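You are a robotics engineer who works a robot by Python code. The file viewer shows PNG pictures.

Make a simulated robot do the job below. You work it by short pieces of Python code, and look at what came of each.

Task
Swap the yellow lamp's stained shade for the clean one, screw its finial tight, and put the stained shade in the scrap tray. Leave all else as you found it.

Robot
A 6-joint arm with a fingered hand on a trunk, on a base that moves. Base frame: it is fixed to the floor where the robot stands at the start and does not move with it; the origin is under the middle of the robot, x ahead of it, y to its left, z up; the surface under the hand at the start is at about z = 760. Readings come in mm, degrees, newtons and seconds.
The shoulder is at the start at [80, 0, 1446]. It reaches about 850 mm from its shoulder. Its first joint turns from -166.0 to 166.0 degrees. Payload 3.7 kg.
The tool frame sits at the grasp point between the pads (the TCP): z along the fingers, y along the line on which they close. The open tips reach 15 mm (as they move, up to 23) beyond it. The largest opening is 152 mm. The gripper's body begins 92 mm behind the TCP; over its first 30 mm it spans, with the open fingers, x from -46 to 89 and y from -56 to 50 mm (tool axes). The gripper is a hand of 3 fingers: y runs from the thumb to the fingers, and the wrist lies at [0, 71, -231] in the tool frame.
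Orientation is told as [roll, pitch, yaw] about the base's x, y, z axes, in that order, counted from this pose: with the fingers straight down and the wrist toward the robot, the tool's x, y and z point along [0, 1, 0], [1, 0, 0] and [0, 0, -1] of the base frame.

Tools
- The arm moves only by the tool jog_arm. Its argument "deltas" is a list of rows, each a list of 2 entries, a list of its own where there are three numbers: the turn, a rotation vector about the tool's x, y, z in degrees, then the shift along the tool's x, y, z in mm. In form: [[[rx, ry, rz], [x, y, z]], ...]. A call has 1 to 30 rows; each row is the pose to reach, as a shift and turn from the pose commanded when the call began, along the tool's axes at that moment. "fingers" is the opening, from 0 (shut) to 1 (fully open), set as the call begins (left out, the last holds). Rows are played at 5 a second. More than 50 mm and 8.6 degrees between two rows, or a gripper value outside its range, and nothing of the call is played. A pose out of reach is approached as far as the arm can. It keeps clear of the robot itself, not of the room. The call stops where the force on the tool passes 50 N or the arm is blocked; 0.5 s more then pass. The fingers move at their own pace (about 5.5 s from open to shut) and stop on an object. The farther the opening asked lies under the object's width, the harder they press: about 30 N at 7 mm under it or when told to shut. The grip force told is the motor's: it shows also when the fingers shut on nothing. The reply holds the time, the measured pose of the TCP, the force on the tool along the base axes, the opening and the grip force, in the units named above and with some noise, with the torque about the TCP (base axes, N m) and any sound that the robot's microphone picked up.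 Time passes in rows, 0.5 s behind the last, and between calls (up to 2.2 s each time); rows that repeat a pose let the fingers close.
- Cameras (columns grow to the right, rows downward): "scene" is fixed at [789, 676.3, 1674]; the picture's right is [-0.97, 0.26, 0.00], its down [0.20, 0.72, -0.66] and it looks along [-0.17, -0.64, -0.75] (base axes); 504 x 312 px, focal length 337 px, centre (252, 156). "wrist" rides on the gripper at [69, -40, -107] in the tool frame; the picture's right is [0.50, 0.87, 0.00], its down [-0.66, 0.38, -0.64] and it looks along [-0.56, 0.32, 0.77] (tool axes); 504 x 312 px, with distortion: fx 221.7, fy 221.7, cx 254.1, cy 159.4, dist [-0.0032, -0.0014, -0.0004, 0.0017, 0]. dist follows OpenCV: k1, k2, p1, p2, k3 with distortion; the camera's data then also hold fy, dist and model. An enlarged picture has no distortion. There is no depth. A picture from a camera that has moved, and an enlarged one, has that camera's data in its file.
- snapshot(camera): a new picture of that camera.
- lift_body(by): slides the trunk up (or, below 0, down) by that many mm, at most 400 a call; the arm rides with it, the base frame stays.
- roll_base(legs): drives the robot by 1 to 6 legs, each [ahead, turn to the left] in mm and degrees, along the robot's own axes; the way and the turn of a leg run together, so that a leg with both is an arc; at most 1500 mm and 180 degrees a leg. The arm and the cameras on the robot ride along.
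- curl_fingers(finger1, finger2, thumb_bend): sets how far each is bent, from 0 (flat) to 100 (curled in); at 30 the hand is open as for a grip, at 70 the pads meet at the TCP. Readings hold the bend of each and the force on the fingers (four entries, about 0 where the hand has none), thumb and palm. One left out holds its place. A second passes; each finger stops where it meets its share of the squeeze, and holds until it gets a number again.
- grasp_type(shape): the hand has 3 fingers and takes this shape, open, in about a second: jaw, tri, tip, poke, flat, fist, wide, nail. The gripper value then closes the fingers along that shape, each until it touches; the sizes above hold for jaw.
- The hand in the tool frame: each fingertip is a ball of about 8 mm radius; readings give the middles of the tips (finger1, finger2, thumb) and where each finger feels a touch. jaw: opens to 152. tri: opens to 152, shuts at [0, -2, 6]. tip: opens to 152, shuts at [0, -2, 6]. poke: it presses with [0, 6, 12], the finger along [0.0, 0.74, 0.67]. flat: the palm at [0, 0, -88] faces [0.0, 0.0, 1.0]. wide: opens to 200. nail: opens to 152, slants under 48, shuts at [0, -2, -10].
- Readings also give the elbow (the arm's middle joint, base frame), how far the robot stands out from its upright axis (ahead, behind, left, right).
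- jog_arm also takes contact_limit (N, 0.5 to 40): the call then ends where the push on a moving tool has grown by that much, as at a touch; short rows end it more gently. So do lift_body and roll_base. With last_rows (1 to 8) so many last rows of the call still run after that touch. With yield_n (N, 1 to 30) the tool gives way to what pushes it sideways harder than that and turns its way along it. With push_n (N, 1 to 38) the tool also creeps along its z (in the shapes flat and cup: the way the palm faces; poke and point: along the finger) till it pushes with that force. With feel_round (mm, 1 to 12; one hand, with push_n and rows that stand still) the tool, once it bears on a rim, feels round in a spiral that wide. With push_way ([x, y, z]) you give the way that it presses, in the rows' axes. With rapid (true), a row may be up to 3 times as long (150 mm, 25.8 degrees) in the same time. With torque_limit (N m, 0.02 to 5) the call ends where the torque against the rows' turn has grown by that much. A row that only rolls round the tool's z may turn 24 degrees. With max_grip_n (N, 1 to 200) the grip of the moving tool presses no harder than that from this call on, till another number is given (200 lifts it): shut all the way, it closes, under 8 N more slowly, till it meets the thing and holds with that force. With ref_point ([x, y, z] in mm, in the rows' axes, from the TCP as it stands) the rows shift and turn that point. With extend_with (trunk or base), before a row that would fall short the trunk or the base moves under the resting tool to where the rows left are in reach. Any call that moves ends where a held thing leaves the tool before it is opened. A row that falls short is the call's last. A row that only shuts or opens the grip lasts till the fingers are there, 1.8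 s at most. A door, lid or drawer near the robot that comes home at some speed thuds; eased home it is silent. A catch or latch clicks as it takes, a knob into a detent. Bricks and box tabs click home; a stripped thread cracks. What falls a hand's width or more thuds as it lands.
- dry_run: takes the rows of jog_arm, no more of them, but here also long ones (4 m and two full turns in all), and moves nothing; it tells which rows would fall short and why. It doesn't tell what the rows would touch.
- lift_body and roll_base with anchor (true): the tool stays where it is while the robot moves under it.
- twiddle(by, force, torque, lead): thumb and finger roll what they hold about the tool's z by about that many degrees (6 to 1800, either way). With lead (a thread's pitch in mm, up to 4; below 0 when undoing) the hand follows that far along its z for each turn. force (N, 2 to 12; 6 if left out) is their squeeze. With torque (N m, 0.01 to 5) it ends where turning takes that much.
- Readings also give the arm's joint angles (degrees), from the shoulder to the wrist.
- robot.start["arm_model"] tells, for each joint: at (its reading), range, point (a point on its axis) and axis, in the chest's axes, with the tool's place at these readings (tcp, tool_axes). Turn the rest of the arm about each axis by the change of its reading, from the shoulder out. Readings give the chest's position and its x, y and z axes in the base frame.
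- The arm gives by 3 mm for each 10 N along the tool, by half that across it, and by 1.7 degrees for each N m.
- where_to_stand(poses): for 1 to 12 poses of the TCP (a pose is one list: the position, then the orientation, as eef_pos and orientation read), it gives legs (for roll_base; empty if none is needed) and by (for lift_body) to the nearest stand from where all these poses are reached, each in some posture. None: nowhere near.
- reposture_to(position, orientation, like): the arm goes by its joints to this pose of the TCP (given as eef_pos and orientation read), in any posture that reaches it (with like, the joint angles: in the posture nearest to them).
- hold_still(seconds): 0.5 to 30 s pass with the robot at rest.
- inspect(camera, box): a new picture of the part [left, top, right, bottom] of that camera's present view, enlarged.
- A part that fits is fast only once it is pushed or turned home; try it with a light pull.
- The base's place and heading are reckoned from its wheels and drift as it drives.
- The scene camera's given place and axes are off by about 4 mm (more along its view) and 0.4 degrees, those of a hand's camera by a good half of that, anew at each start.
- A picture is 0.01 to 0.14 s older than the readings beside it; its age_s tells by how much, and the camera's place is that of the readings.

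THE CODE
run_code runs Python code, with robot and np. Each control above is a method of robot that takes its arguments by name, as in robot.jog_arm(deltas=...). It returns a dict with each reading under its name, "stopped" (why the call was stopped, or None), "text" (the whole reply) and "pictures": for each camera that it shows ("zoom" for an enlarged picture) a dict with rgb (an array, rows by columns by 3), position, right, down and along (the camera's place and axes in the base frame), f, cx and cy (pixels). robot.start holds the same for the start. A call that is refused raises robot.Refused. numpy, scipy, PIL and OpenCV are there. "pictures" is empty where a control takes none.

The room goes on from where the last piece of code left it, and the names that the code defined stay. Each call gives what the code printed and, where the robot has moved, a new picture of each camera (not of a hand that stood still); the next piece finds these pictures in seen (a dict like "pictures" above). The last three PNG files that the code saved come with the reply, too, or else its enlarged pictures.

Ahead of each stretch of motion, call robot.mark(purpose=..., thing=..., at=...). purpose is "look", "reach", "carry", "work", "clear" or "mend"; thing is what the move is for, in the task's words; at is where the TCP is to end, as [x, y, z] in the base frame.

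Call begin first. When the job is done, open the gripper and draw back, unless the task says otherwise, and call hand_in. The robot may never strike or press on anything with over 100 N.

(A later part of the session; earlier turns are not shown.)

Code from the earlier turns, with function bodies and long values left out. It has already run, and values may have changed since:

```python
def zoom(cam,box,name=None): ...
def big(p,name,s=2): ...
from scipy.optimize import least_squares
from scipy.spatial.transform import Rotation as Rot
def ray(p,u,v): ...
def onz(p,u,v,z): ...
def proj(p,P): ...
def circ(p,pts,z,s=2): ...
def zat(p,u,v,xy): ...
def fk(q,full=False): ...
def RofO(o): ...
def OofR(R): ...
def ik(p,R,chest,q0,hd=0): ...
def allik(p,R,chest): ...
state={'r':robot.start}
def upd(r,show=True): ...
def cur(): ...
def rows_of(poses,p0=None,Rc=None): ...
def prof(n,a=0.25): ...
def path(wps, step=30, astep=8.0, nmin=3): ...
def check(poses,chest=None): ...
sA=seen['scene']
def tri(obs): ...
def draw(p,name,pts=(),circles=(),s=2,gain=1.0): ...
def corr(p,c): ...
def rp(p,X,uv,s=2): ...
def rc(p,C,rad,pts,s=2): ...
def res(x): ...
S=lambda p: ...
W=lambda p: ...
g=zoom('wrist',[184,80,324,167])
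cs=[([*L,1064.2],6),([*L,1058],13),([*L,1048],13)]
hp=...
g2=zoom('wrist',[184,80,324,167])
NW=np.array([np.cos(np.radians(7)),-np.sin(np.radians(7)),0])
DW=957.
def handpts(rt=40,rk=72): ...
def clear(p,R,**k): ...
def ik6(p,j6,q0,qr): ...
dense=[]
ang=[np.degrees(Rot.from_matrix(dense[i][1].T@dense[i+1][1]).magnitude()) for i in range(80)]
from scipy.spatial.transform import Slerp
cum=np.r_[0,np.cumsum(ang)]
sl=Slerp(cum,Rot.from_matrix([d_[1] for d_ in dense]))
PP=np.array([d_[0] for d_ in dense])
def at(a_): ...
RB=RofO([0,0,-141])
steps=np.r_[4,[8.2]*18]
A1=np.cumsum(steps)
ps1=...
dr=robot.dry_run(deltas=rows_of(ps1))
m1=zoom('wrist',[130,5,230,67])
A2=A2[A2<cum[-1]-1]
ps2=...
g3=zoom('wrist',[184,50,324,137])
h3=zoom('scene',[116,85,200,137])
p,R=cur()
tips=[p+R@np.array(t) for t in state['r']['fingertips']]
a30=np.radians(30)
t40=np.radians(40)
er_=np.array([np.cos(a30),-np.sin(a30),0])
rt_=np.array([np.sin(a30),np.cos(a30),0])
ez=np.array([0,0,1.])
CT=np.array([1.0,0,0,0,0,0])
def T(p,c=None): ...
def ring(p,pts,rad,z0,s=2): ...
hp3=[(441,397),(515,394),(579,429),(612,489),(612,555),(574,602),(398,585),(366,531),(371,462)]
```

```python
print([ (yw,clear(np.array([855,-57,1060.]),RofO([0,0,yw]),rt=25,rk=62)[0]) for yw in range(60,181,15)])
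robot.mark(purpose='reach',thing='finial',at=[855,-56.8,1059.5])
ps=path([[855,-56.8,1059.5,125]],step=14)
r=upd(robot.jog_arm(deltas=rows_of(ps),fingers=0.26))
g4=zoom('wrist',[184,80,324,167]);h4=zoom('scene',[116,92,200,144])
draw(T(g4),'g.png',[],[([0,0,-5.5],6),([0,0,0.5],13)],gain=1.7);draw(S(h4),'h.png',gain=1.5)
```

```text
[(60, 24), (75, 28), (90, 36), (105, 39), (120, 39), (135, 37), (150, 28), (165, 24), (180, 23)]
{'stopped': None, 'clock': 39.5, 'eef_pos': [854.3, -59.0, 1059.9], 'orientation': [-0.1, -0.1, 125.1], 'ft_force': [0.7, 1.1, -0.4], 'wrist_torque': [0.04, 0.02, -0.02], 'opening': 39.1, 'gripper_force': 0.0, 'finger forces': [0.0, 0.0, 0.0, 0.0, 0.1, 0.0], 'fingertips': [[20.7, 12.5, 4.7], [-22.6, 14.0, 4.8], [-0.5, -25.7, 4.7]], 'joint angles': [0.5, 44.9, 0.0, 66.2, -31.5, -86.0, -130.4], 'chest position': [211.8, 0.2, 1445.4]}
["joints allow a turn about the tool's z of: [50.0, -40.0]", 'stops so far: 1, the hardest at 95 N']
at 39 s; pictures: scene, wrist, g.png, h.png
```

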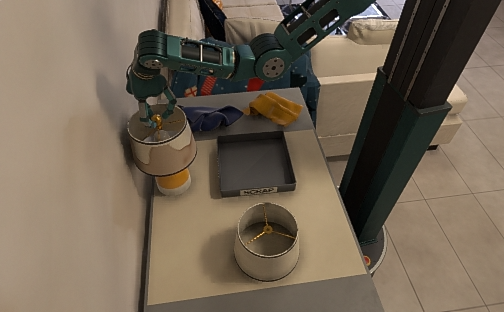

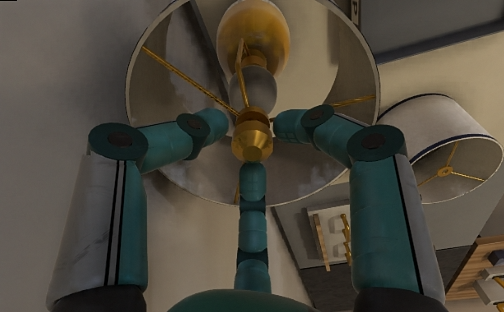

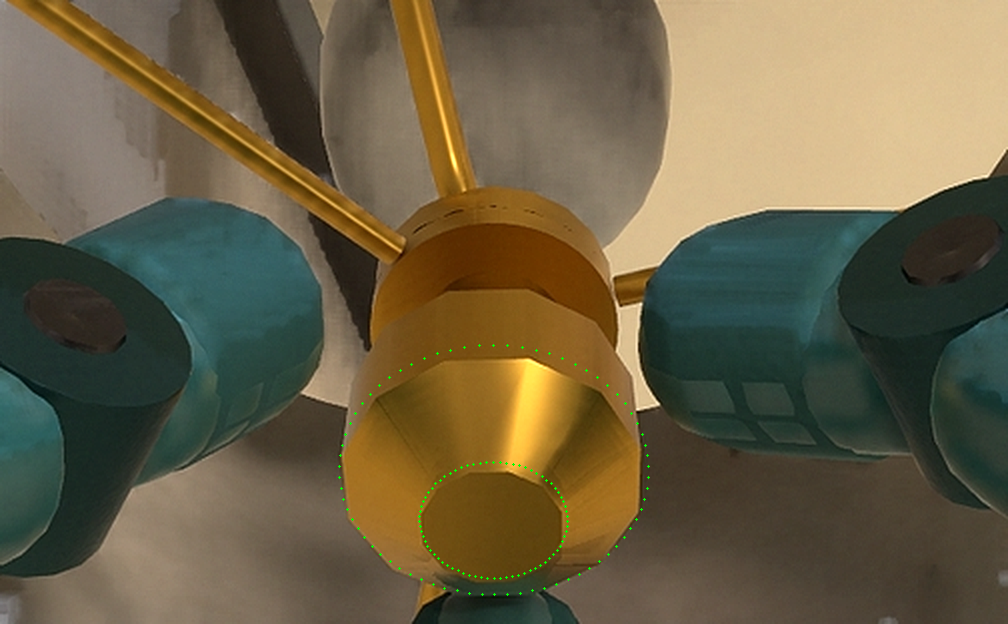

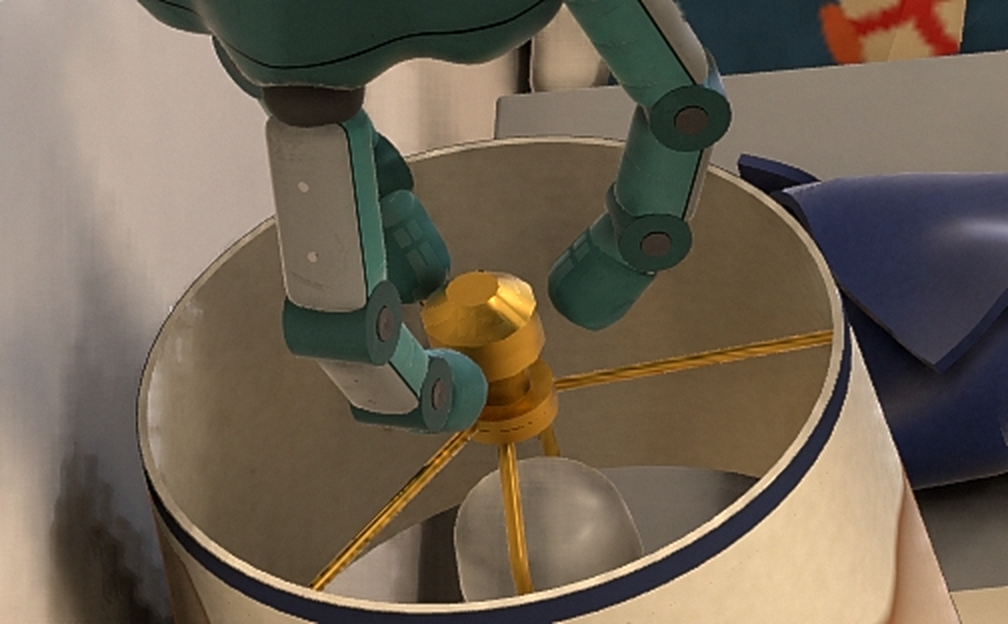

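```python
robot.mark(purpose='work',thing='finial',at=[855,-58,1061])
r=upd(robot.twiddle(by=-360,lead=-1.25,force=8))
def look(gbox=[184,80,324,167],hbox=[116,92,200,144],tc=(),sc=()):
    global G,H
    G=zoom('wrist',gbox);H=zoom('scene',hbox)
    draw(T(G),'g.png',[],tc,gain=1.7);draw(S(H),'h.png',[],sc,gain=1.5)
look(sc=cs)
```

```text
{'stopped': None, 'clock': 102.9, 'eef_pos': [855.5, -57.2, 1058.4], 'orientation': [1.3, -0.2, 145.5], 'ft_force': [0.0, 0.6, -0.2], 'wrist_torque': [0.0, 0.03, -0.03], 'opening': 28.8, 'gripper_force': 0.1, 'finger forces': [0.0, 0.0, 0.1, 0.1, 0.0, 0.0], 'fingertips': [[19.6, 10.8, 6.1], [-18.6, 10.8, 6.0], [-0.2, -21.8, 6.1]], 'joint angles': [1.7, 42.3, 0.0, 71.3, -21.7, -79.9, -150.2], 'chest position': [211.7, 0.2, 1445.4]}
['mean force: [-0.02, -0.07, 0.13]', 'stops so far: 1, the hardest at 95 N', 'fingers rolled: -360.0', 'strokes: 8']
at 103 s; pictures: scene, wrist, g.png, h.png
```

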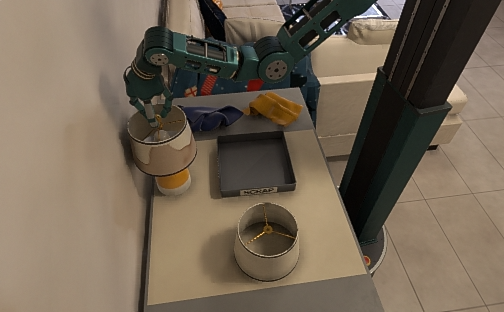

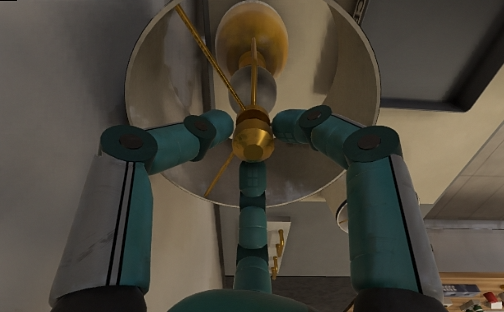

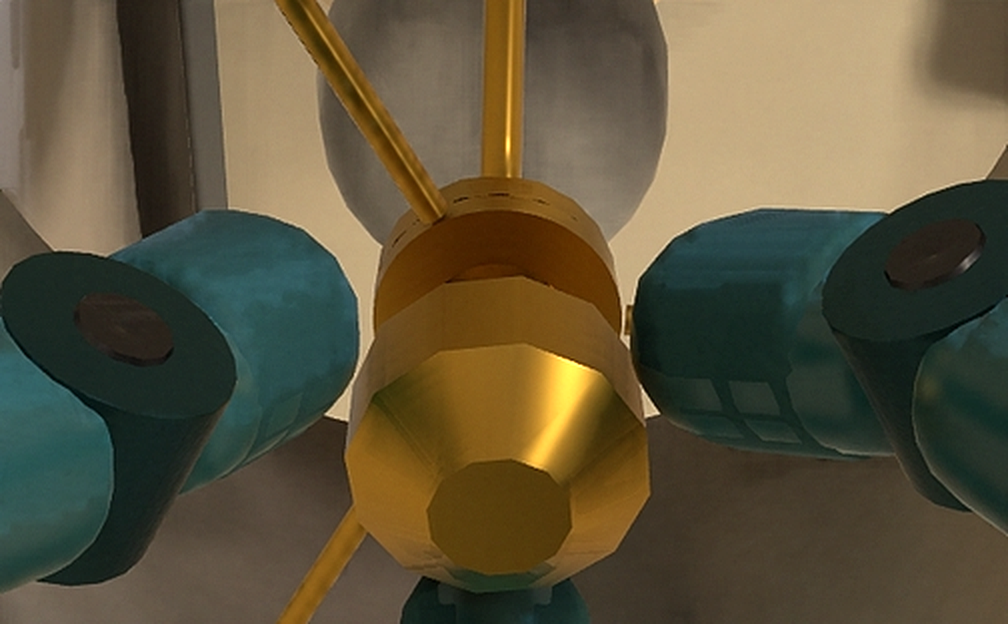

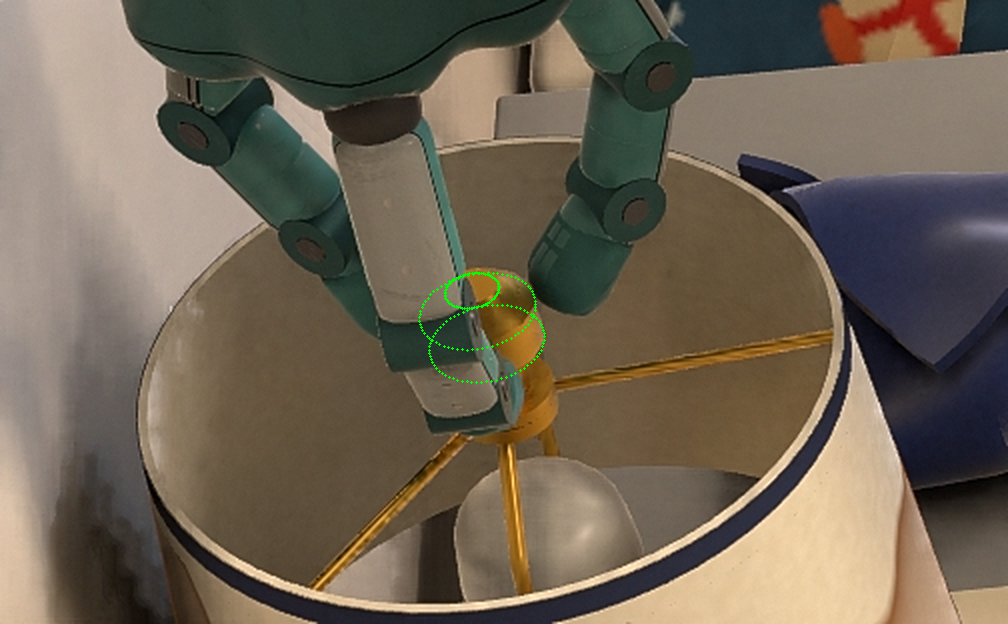

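```python
r=upd(robot.twiddle(by=-630,lead=-2.0,force=8))
look(sc=cs)
```

```text
{'stopped': None, 'clock': 167.3, 'eef_pos': [856.1, -58.1, 1061.3], 'orientation': [2.3, 0.3, 146.1], 'ft_force': [-0.5, -0.4, -1.2], 'wrist_torque': [0.01, 0.02, 0.01], 'opening': 29.4, 'gripper_force': 0.0, 'finger forces': [0.1, 0.0, 0.0, 0.0, 0.1, 0.0], 'fingertips': [[19.7, 12.1, 5.5], [-20.7, 12.7, 6.0], [-0.1, -22.9, 5.7]], 'joint angles': [1.4, 42.4, 0.0, 71.5, -22.4, -80.1, -150.9], 'chest position': [211.7, 0.2, 1445.4]}
['mean force: [-0.04, -0.28, -0.2]', 'stops so far: 1, the hardest at 95 N', 'fingers rolled: -360.0', 'strokes: 8']
at 167 s; pictures: scene, wrist, g.png, h.png
```

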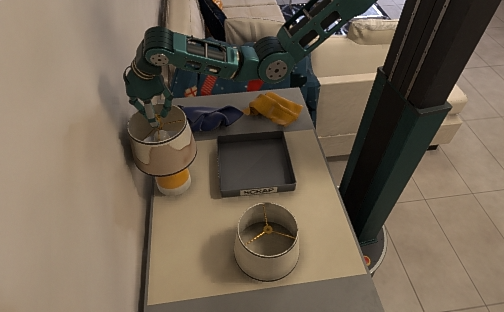

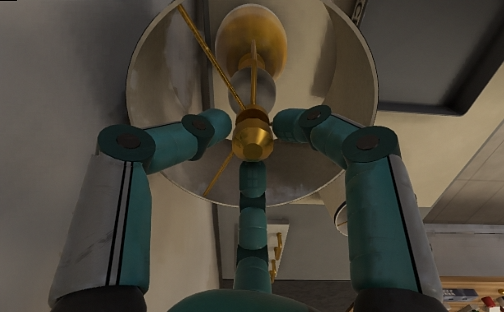

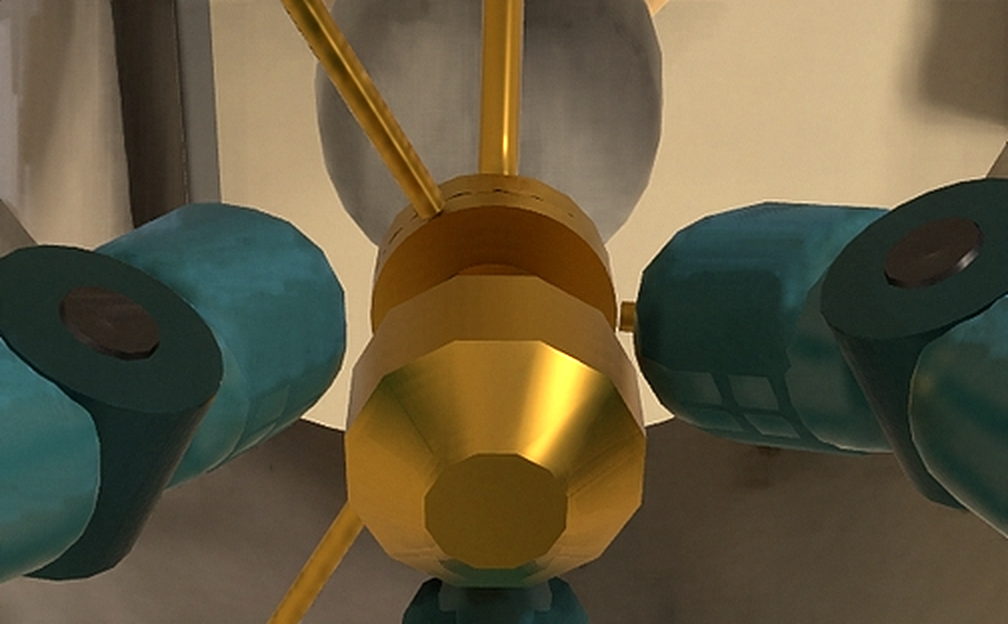

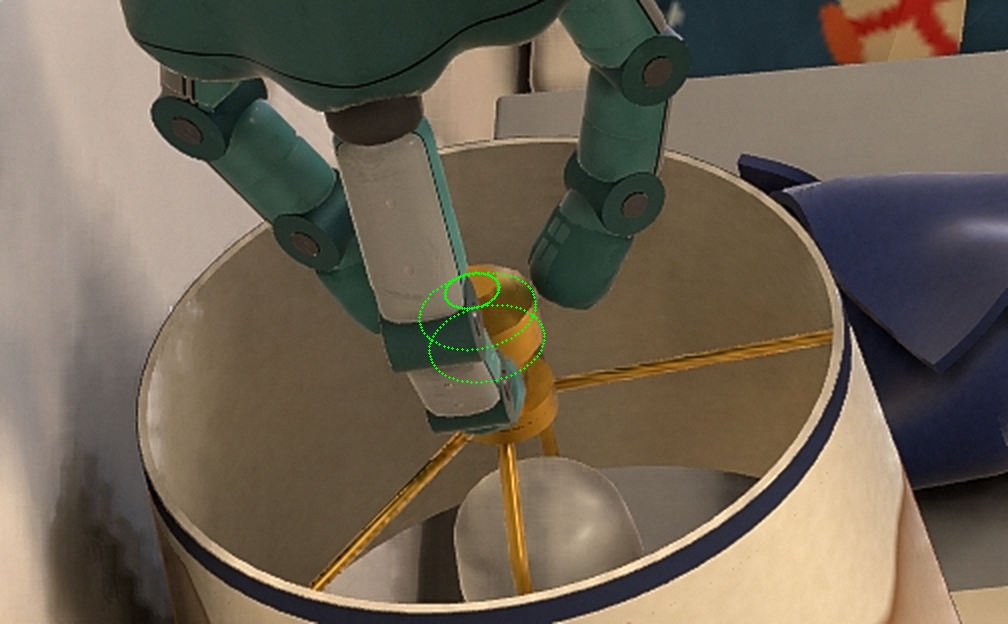

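```python
r=upd(robot.twiddle(by=-360,lead=-1.25,force=8))
look(sc=cs)
```

```text
{'stopped': None, 'clock': 233.2, 'eef_pos': [855.1, -56.5, 1062.5], 'orientation': [2.6, 0.9, 146.4], 'ft_force': [-0.4, 0.2, -0.3], 'wrist_torque': [-0.03, 0.01, -0.01], 'opening': 30.0, 'gripper_force': 0.1, 'finger forces': [0.1, 0.1, 0.1, 0.1, 0.0, 0.0], 'fingertips': [[19.7, 12.1, 5.5], [-20.7, 12.7, 6.0], [-0.1, -22.9, 5.7]], 'joint angles': [1.1, 42.0, 0.0, 72.2, -22.9, -79.9, -151.2], 'chest position': [211.6, 0.2, 1445.4]}
['mean force: [-0.38, 0.17, 0.34]', 'stops so far: 1, the hardest at 95 N', 'fingers rolled: -360.0', 'strokes: 8']
at 233 s; pictures: scene, wrist, g.png, h.png
```

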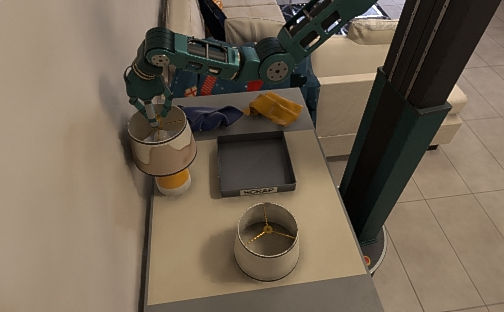

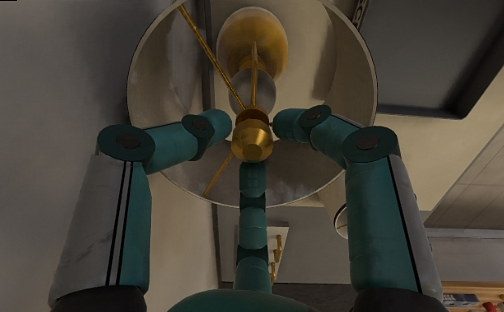

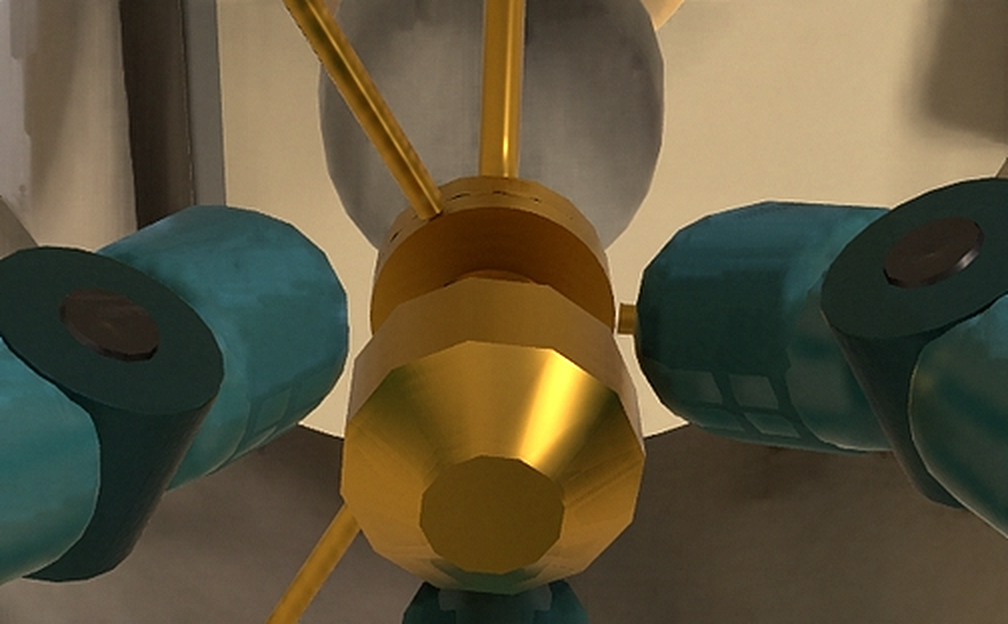

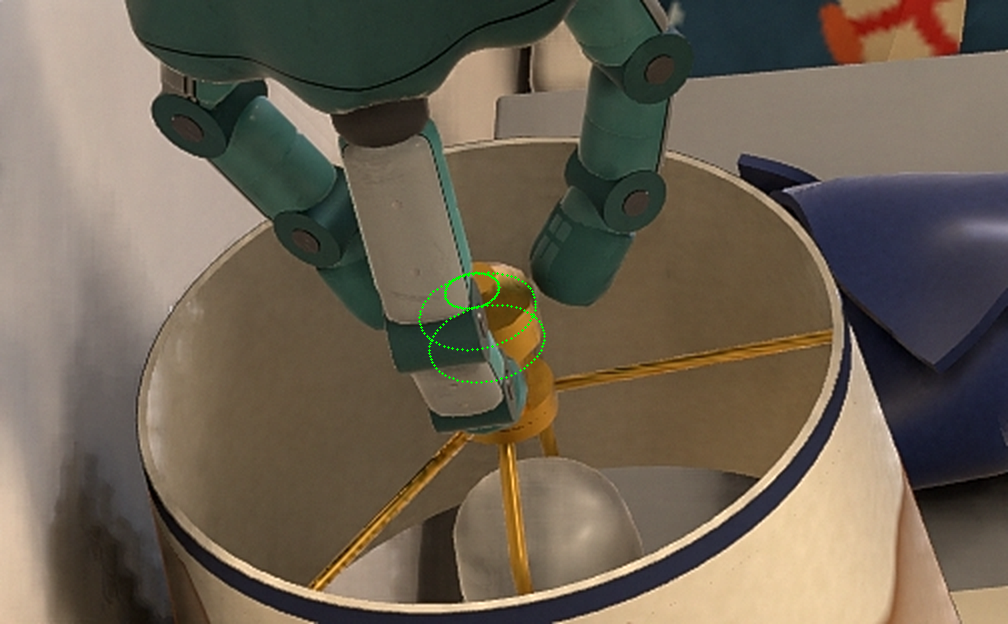

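```python
p,R=cur()
ps=[(p,RofO([1.3,0.45,135.5])),(p,RofO([0,0,125]))]
upd(robot.jog_arm(deltas=rows_of(ps)))
r=upd(robot.twiddle(by=-360,lead=-1.25,force=8))
look(sc=cs)
```

```text
{'stopped': None, 'clock': 233.9, 'eef_pos': [855.4, -56.6, 1062.6], 'orientation': [-0.4, 0.2, 124.8], 'ft_force': [-0.5, 0.4, 1.4], 'wrist_torque': [0.0, 0.0, 0.02], 'opening': 30.2, 'gripper_force': 0.1, 'finger forces': [0.1, 0.0, 0.1, 0.1, 0.0, 0.1], 'fingertips': [[19.7, 12.1, 5.5], [-21.0, 12.2, 6.2], [-0.1, -22.9, 5.7]], 'joint angles': [0.2, 44.8, 0.0, 66.9, -31.8, -86.3, -129.9], 'chest position': [211.9, 0.4, 1445.4]}
["joints allow a turn about the tool's z of: [50.0, -40.0]", 'stops so far: 1, the hardest at 95 N']
{'stopped': 'it has come off its thread and is still held', 'clock': 298.4, 'eef_pos': [855.8, -58.0, 1067.1], 'orientation': [0.0, 0.2, 145.9], 'ft_force': [0.6, -0.6, -0.4], 'wrist_torque': [0.03, 0.05, 0.0], 'opening': 21.0, 'gripper_force': 7.8, 'finger forces': [7.9, 6.6, 0.1, 0.0, 8.9, 0.0], 'fingertips': [[15.9, 9.0, 7.5], [-16.3, 9.4, 7.3], [-0.1, -19.1, 6.0]], 'joint angles': [2.2, 42.0, 0.0, 73.7, -20.4, -80.7, -151.0], 'chest position': [211.8, 0.2, 1445.4]}
['touch: [[10.9, 6.4, 6.8], [-12.2, 6.4, 6.9], [-0.1, -13.5, 5.7]]', 'stops so far: 1, the hardest at 95 N', 'fingers rolled: -360.0', 'strokes: 8']
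at 298 s; pictures: scene, wrist, g.png, h.png
```

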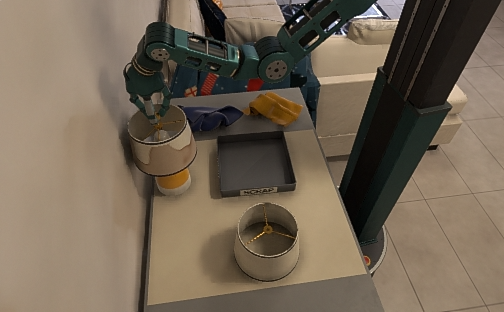

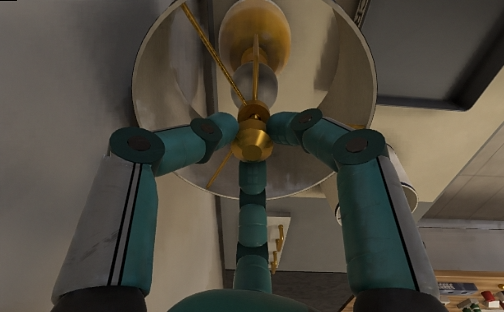

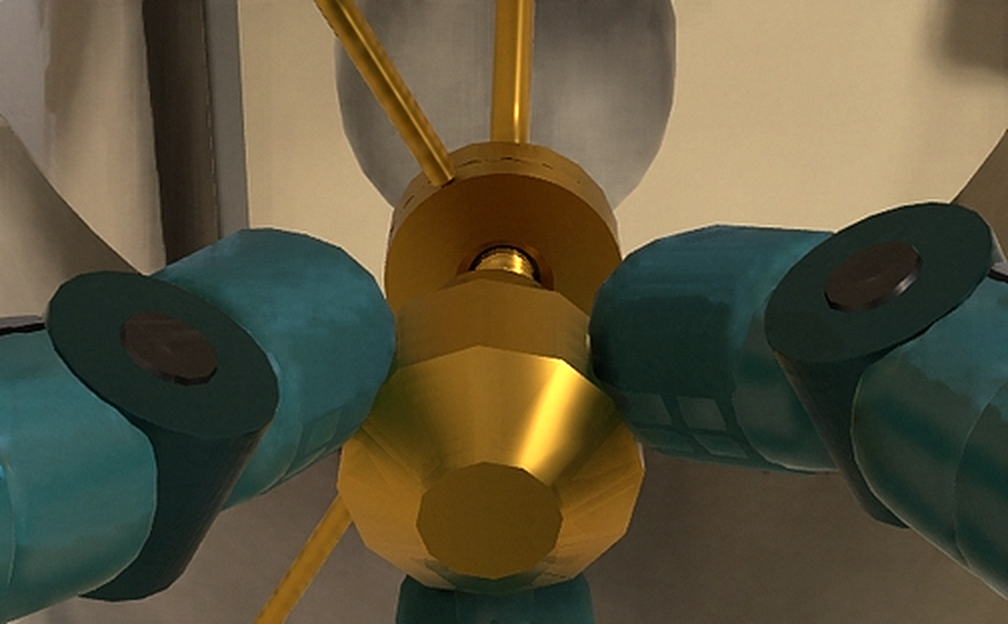

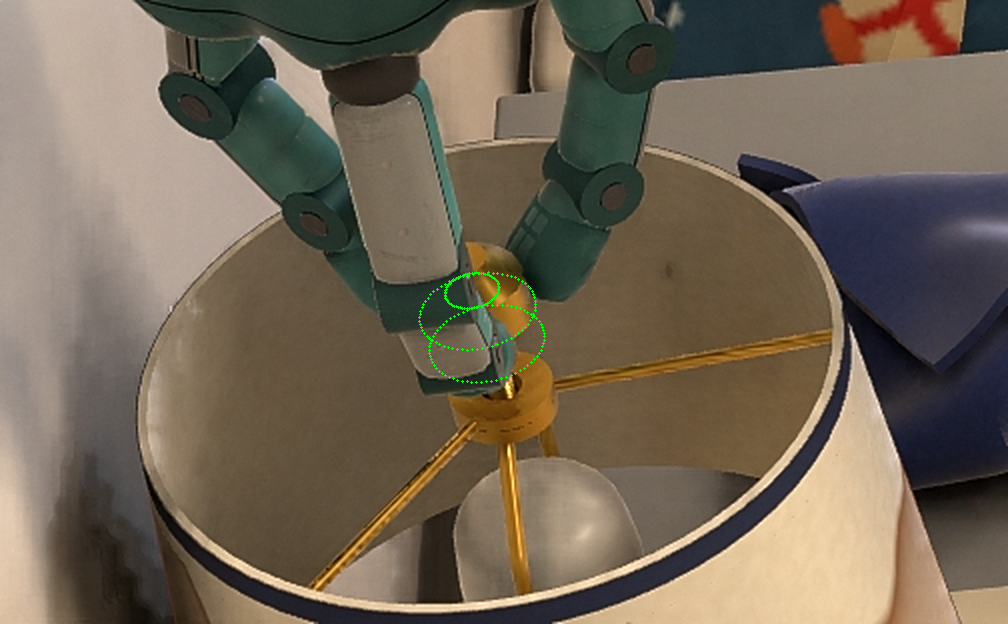

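```python
G_off=G
L=np.array([855.3,-57.3]);CL=np.array([624.2,256.6])
obst={'lampshade':(L,918,1043,96,80),'lampbody':(L,765,1045,57,40),'clean':(CL,765,889,96,80)}
def dcone(X,o):
    c_,z0,z1,r0,r1=o;z=np.clip(X[2],z0,z1);rad=r0+(r1-r0)*(z-z0)/(z1-z0)
    return np.hypot(max(0,np.linalg.norm(X[:2]-c_)-rad),X[2]-z)
def clr(ps,extra=(),**k):
    out={n:1e9 for n in list(obst)+['wall']}
    for p,R in ps:
        for t,rad in handpts(**k)+list(extra):
            X=p+R@np.array(t);out['wall']=min(out['wall'],DW-NW@X-rad)
            for n,o in obst.items(): out[n]=min(out[n],dcone(X,o)-rad)
    return {n:round(v) for n,v in out.items()}
def go(ps,**k):
    rows=rows_of(ps);dr=robot.dry_run(deltas=rows)
    if not dr['text'].startswith('every row'):
        print('NOT MOVED',dr['text']);return None
    return upd(robot.jog_arm(deltas=rows,**k))
ps=path([[855.8,-58,1087,146],[810,10,1100,145],[738,102,1040,144],[730,112,900,143],[730,112,806,143]],step=40)
cc=clr(ps[3:],rt=20,rk=58);print(len(ps),cc);check(ps[-2:])
if min(cc.values())>15:
    robot.mark(purpose='carry',thing='finial',at=[730,112,789])
    go(ps)
    u,v=proj(S(sA),[730,112,800])[0]
    look(hbox=[u-42,v-30,u+42,v+22])
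    st=zoom('scene',[116,98,200,150]);draw(S(st),'st.png',gain=1.5)
```

```text
16 {'lampshade': 39, 'lampbody': 38, 'clean': 40, 'wall': 70}
[730.   112.   810.96] 143 [ -22.14   23.84    0.     50.12  -40.53  -58.04 -103.72] 0.0
[730. 112. 806.] 143 [ -22.14   24.43    0.     47.93  -41.2   -56.82 -102.47] 0.0
{'stopped': None, 'clock': 302.1, 'eef_pos': [729.0, 111.3, 807.2], 'orientation': [0.4, -0.1, 143.4], 'ft_force': [-0.6, -0.1, -1.3], 'wrist_torque': [0.0, -0.01, -0.02], 'opening': 21.5, 'gripper_force': 20.4, 'finger forces': [22.0, 20.3, 0.0, 0.0, 24.5, 0.0], 'fingertips': [[14.3, 8.3, 6.1], [-15.5, 8.9, 5.1], [0.3, -18.2, 6.1]], 'joint angles': [-21.8, 24.1, 0.0, 48.6, -41.0, -57.2, -103.3], 'chest position': [211.8, 0.4, 1445.4]}
['touch: [[11.8, 5.6, 5.3], [-11.5, 5.9, 5.5], [0.4, -12.6, 5.6]]', "joints allow a turn about the tool's z of: [30.0, -40.0]", 'stops so far: 1, the hardest at 95 N']
at 302 s; pictures: scene, wrist, g.png, h.png, st.png
```

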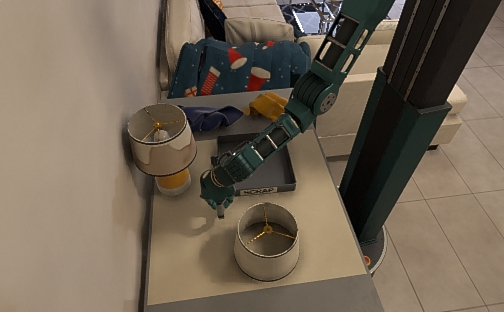

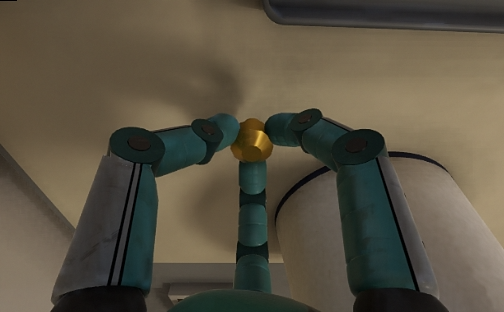

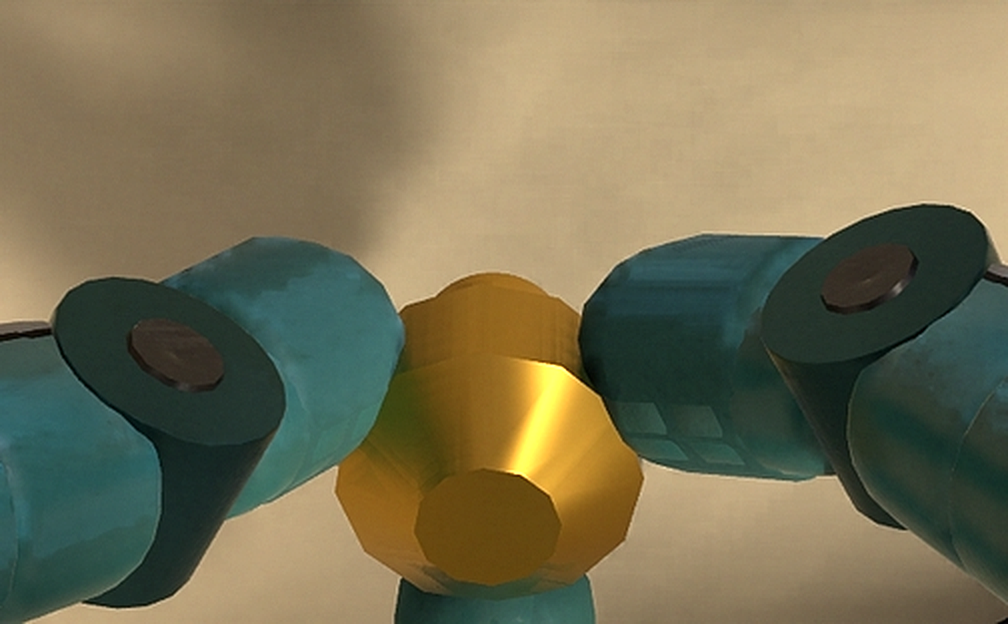

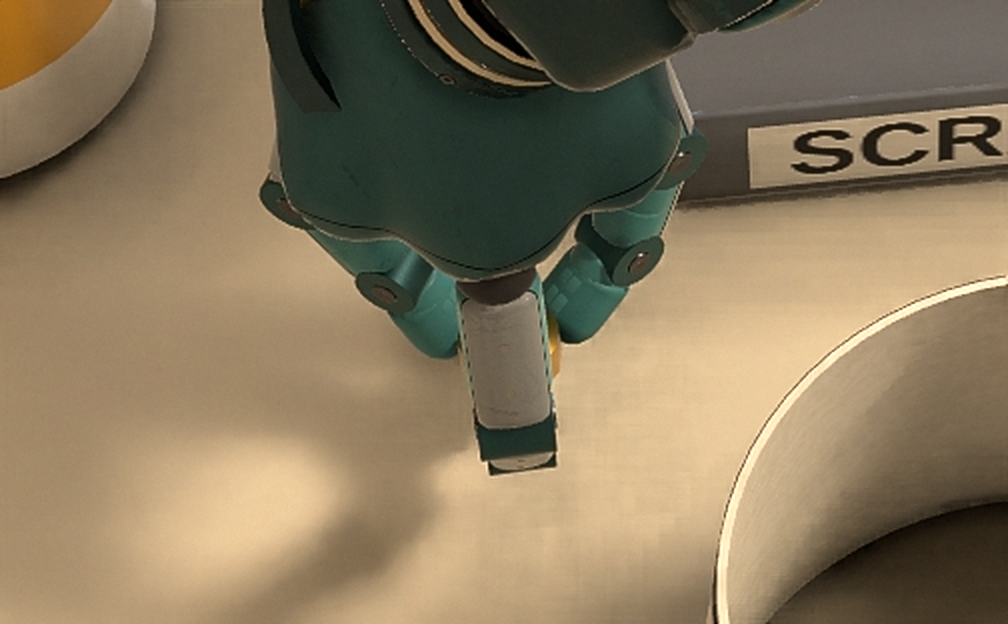

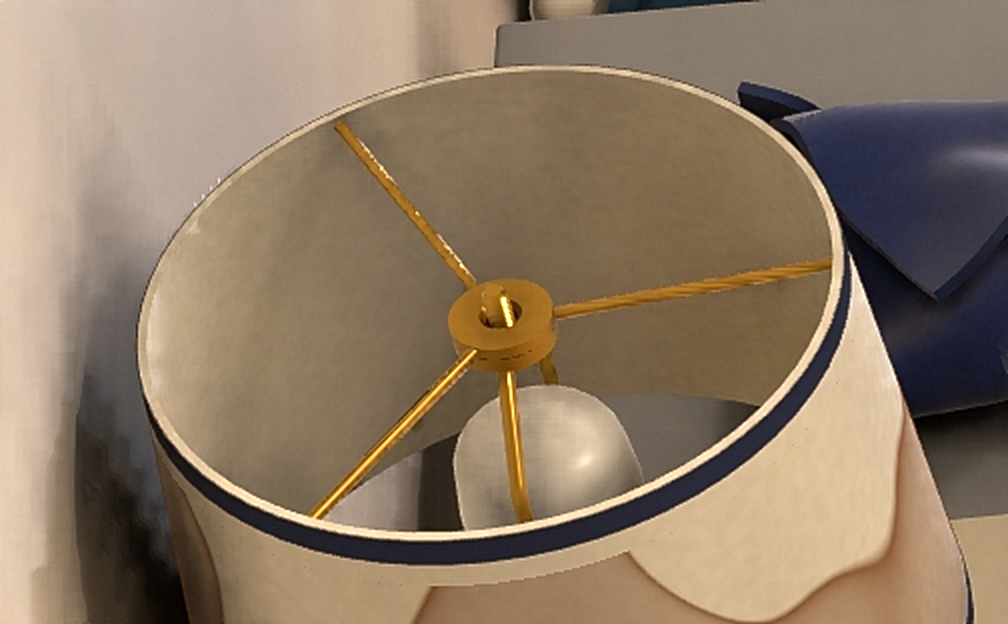

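```python
G_hold=G
def down(ds,dxy=(0,0),**k):
    p,R=cur()
    return upd(robot.jog_arm(deltas=rows_of([(p+[dxy[0],dxy[1],-d_],R) for d_ in ds]),**k))
r=down([5,9,12]+list(np.arange(13.5,28,1.0)),contact_limit=2.5)
look(hbox=[u-42,v-30,u+42,v+22])
```

```text
{'stopped': "stopped in row 14: the force on the tool changed by as much as was asked; the commanded pose now lies on the row's line, as far along as the tool got", 'clock': 305.3, 'eef_pos': [729.5, 112.6, 784.1], 'orientation': [0.4, -0.1, 143.4], 'ft_force': [0.4, 0.7, 0.8], 'wrist_torque': [-0.02, 0.0, 0.0], 'opening': 21.5, 'gripper_force': 24.3, 'finger forces': [23.2, 21.3, 0.1, 0.1, 25.6, 0.1], 'fingertips': [[14.3, 8.3, 6.1], [-15.5, 8.9, 5.1], [0.3, -18.2, 6.1]], 'joint angles': [-21.8, 28.1, 0.0, 36.1, -45.2, -51.0, -96.1], 'chest position': [211.5, 0.3, 1445.4]}
['touch: [[11.3, 6.6, 5.9], [-12.3, 6.4, 4.6], [-0.1, -13.6, 6.2]]', "joints allow a turn about the tool's z of: [10.0, -40.0]", 'stops so far: 1, the hardest at 95 N', "stopped in row 14: the force on the tool changed by as much as was asked; the commanded pose now lies on the row's line, as far along as the tool got"]
at 305 s; pictures: scene, wrist, g.png, h.png
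```

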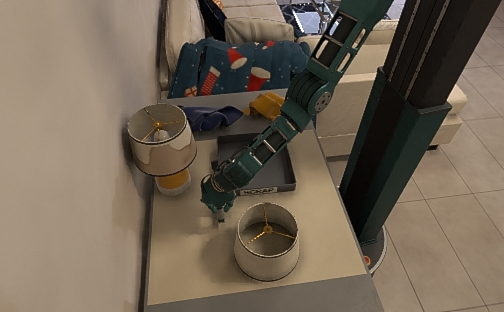

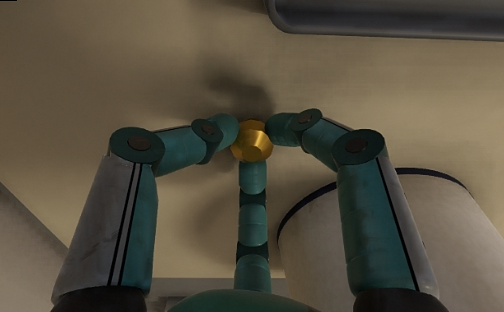

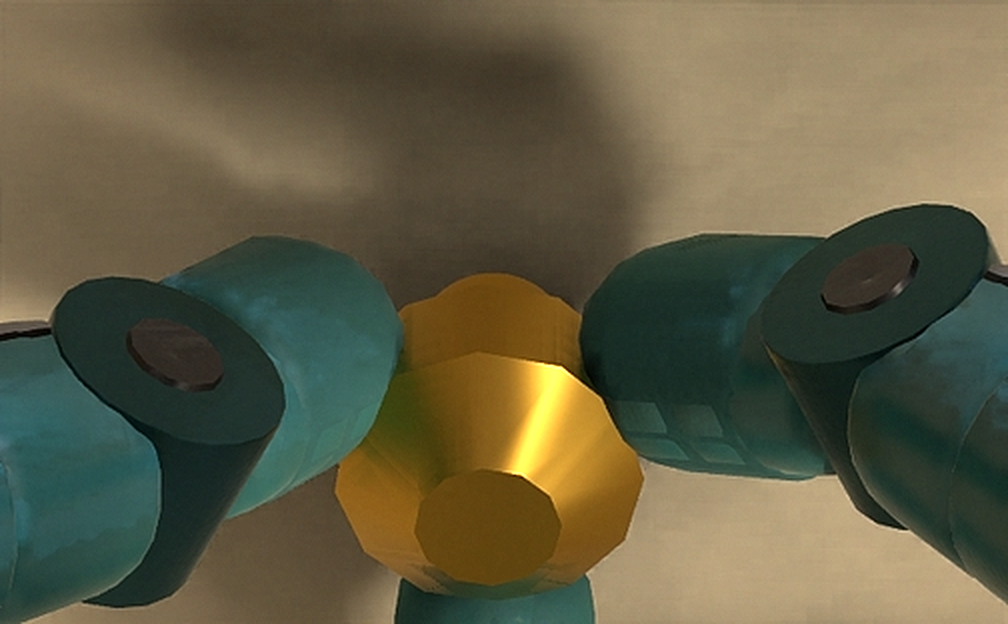

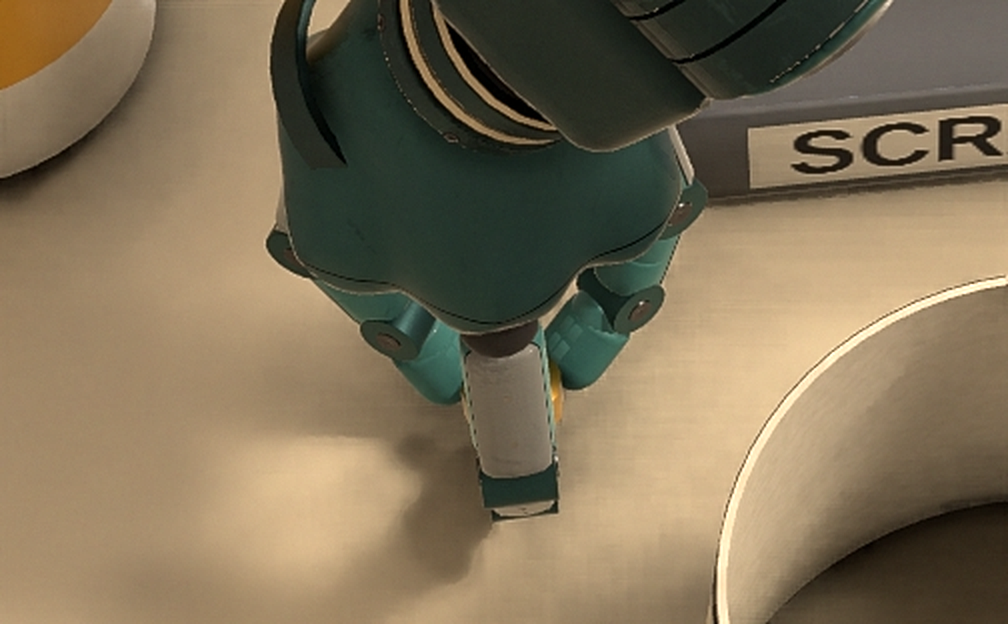

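```python
FIN=np.array([729.4,112.2,784.1]);FINYAW=143.4
p,R=cur()
ps=[(p,R)]*4+path([[729.5,112.6,815,143.4],[732,109,930,142],[745,92,1050,134],[800,15,1095,120],[853,-57,1075,113]],step=32)
cc=clr(ps[:9],rt=45,rk=75);cc2=clr(ps[9:],rt=80,rk=90);print(len(ps),cc,cc2)
if min(cc.values())>12 and min(cc2.values())>12:
    robot.mark(purpose='clear',thing='finial',at=[853,-57,1075])
    go(ps,fingers=1.0)
    look(gbox=[100,0,404,188],hbox=[100,70,226,148])
    fz=zoom('scene',[u-42,v-22,u+42,v+30]);draw(S(fz),'st.png',[[*FIN[:2],791]],[([*FIN[:2],761],7.5)],gain=1.5)
```

```text
24 {'lampshade': 34, 'lampbody': 71, 'clean': 28, 'wall': 165} {'lampshade': 12, 'lampbody': 28, 'clean': 44, 'wall': 41}
at 305 s; pictures: none, as the robot has not moved
```

```python
ps=[(p,R)]*4+path([[729.5,112.6,815,143.4],[727,114,930,142],[733,106,1050,134],[795,25,1098,120],[853,-57,1075,113]],step=32)
cc=clr(ps[:9],rt=45,rk=75);cc2=clr(ps[9:],rt=80,rk=90);print(len(ps),cc,cc2)
if min(cc.values())>12 and min(cc2.values())>12:
    robot.mark(purpose='clear',thing='finial',at=[853,-57,1075])
    go(ps,fingers=1.0)
    look(gbox=[100,0,404,188],hbox=[100,70,226,148])
    fz=zoom('scene',[u-42,v-22,u+42,v+30]);draw(S(fz),'st.png',[[*FIN[:2],791]],[([*FIN[:2],761],7.5)],gain=1.5)
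```

```text
25 {'lampshade': 38, 'lampbody': 71, 'clean': 28, 'wall': 165} {'lampshade': 16, 'lampbody': 28, 'clean': 39, 'wall': 41}
{'stopped': None, 'clock': 312.6, 'eef_pos': [851.2, -59.0, 1075.8], 'orientation': [0.0, 0.0, 113.0], 'ft_force': [0.5, -0.5, 0.6], 'wrist_torque': [0.01, -0.03, -0.02], 'opening': 151.8, 'gripper_force': 0.1, 'finger forces': [0.0, 0.1, 0.0, 0.0, 0.1, 0.1], 'fingertips': [[73.5, 41.4, 6.1], [-72.9, 42.4, 5.7], [0.0, -84.7, 6.0]], 'joint angles': [-0.4, 47.6, 0.0, 64.5, -36.5, -93.5, -120.9], 'chest position': [211.9, 0.1, 1445.4]}
["joints allow a turn about the tool's z of: [50.0, -50.0]", 'stops so far: 1, the hardest at 95 N']
at 313 s; pictures: scene, wrist, g.png, h.png, st.png
```

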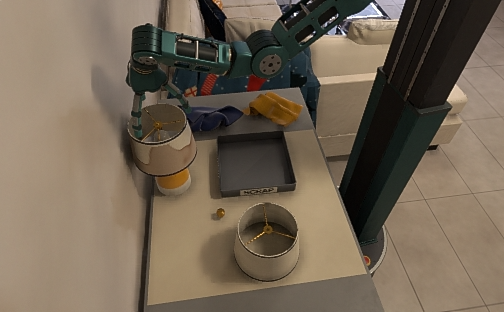

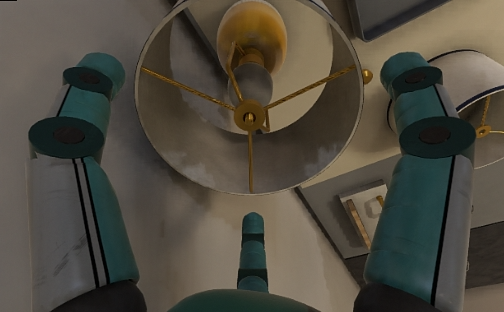

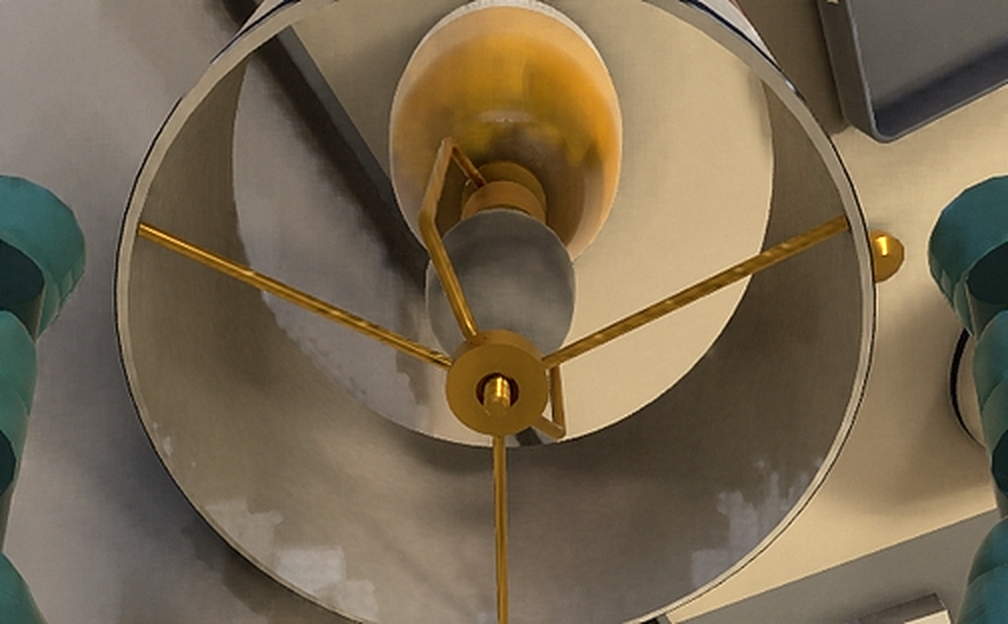

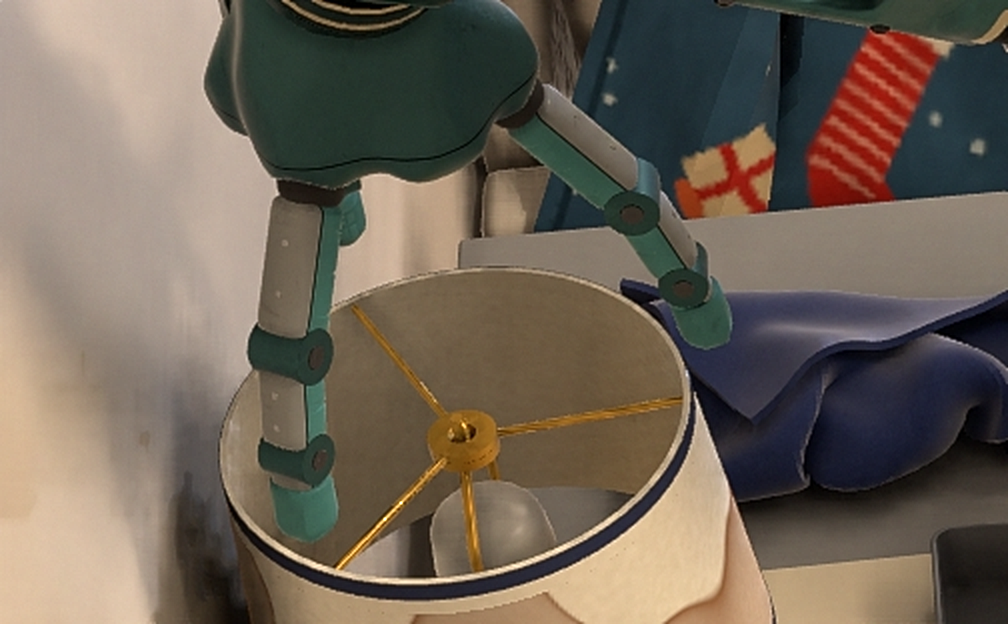

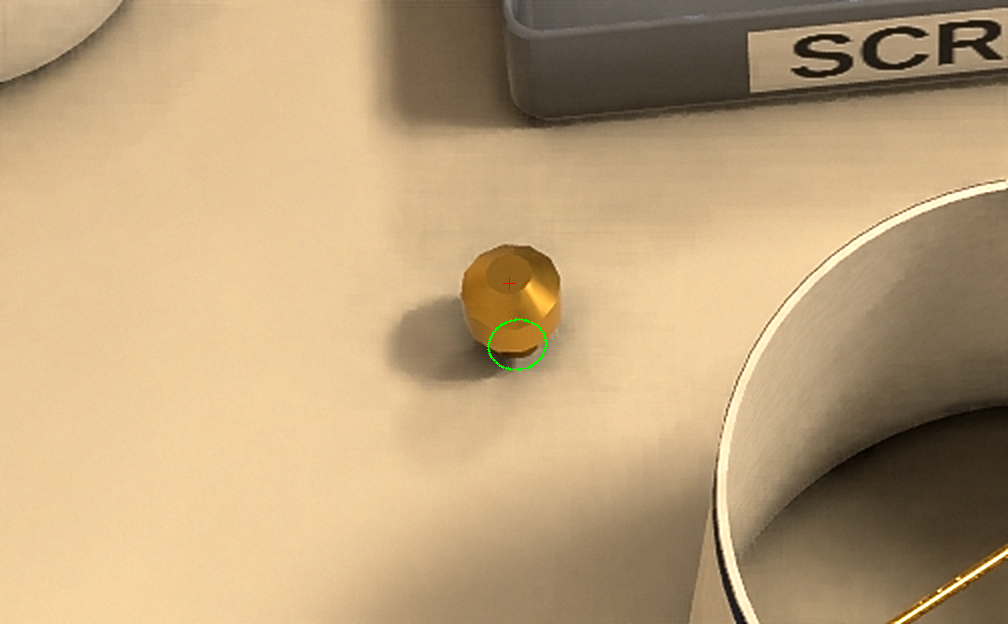

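```python
wJ=seen['wrist'];G_hov=G
def onfinger(p,u,v,az=30,w=-10.5):
    a_=np.radians(az);e_=np.array([np.cos(a_),np.sin(a_),0]);n_=np.array([-np.sin(a_),np.cos(a_),0])
    q=T(p);d_=ray(q,u,v);X=q['position']+d_*(w-n_@q['position'])/(n_@d_);return np.array([e_@X,X[2]])
print('jaw joints',onfinger(wJ,434,136),onfinger(wJ,418,76))
rimh=[(128,200),(160,120),(215,55),(115,300),(134,400),(190,497),(270,572),(365,622),(630,622),(740,552),(815,465),(862,360),(873,270),(851,175),(800,95),(740,38)]
print('rim',ring(T(G),rimh,80,33))
for z in (39,41,43): print(z,onz(T(G),496/2,390/2,z))
robot.mark(purpose='reach',thing='stained shade',at=[855,-57,1036])
r=upd(robot.grasp_type(shape='wide'))
look(gbox=[0,0,504,312],hbox=[100,70,226,148])
```

```text
jaw joints [ 68.35 -52.52] [ 80.66 -20.17]
rim (array([-4.7 , -1.36, 36.58]), np.float64(1.7885878987345762))
39 [-2.82 -1.67 39.  ]
41 [-3.82 -1.16 41.  ]
43 [-4.81 -0.65 43.  ]
{'stopped': None, 'clock': 313.5, 'eef_pos': [850.9, -58.6, 1075.9], 'orientation': [0.0, 0.1, 113.0], 'ft_force': [0.8, 0.1, -0.8], 'wrist_torque': [0.0, 0.01, -0.02], 'opening': 197.0, 'gripper_force': 0.1, 'finger forces': [0.0, 0.0, 0.0, 0.0, 0.0, 0.0], 'fingertips': [[93.3, 53.9, -7.2], [-94.2, 53.4, -8.3], [-0.3, -107.8, -10.8]], 'joint angles': [-0.4, 47.5, 0.0, 64.6, -36.6, -93.5, -120.9], 'chest position': [211.7, 0.3, 1445.4]}
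['stops so far: 1, the hardest at 95 N']
at 314 s; pictures: scene, wrist, g.png, h.png
```

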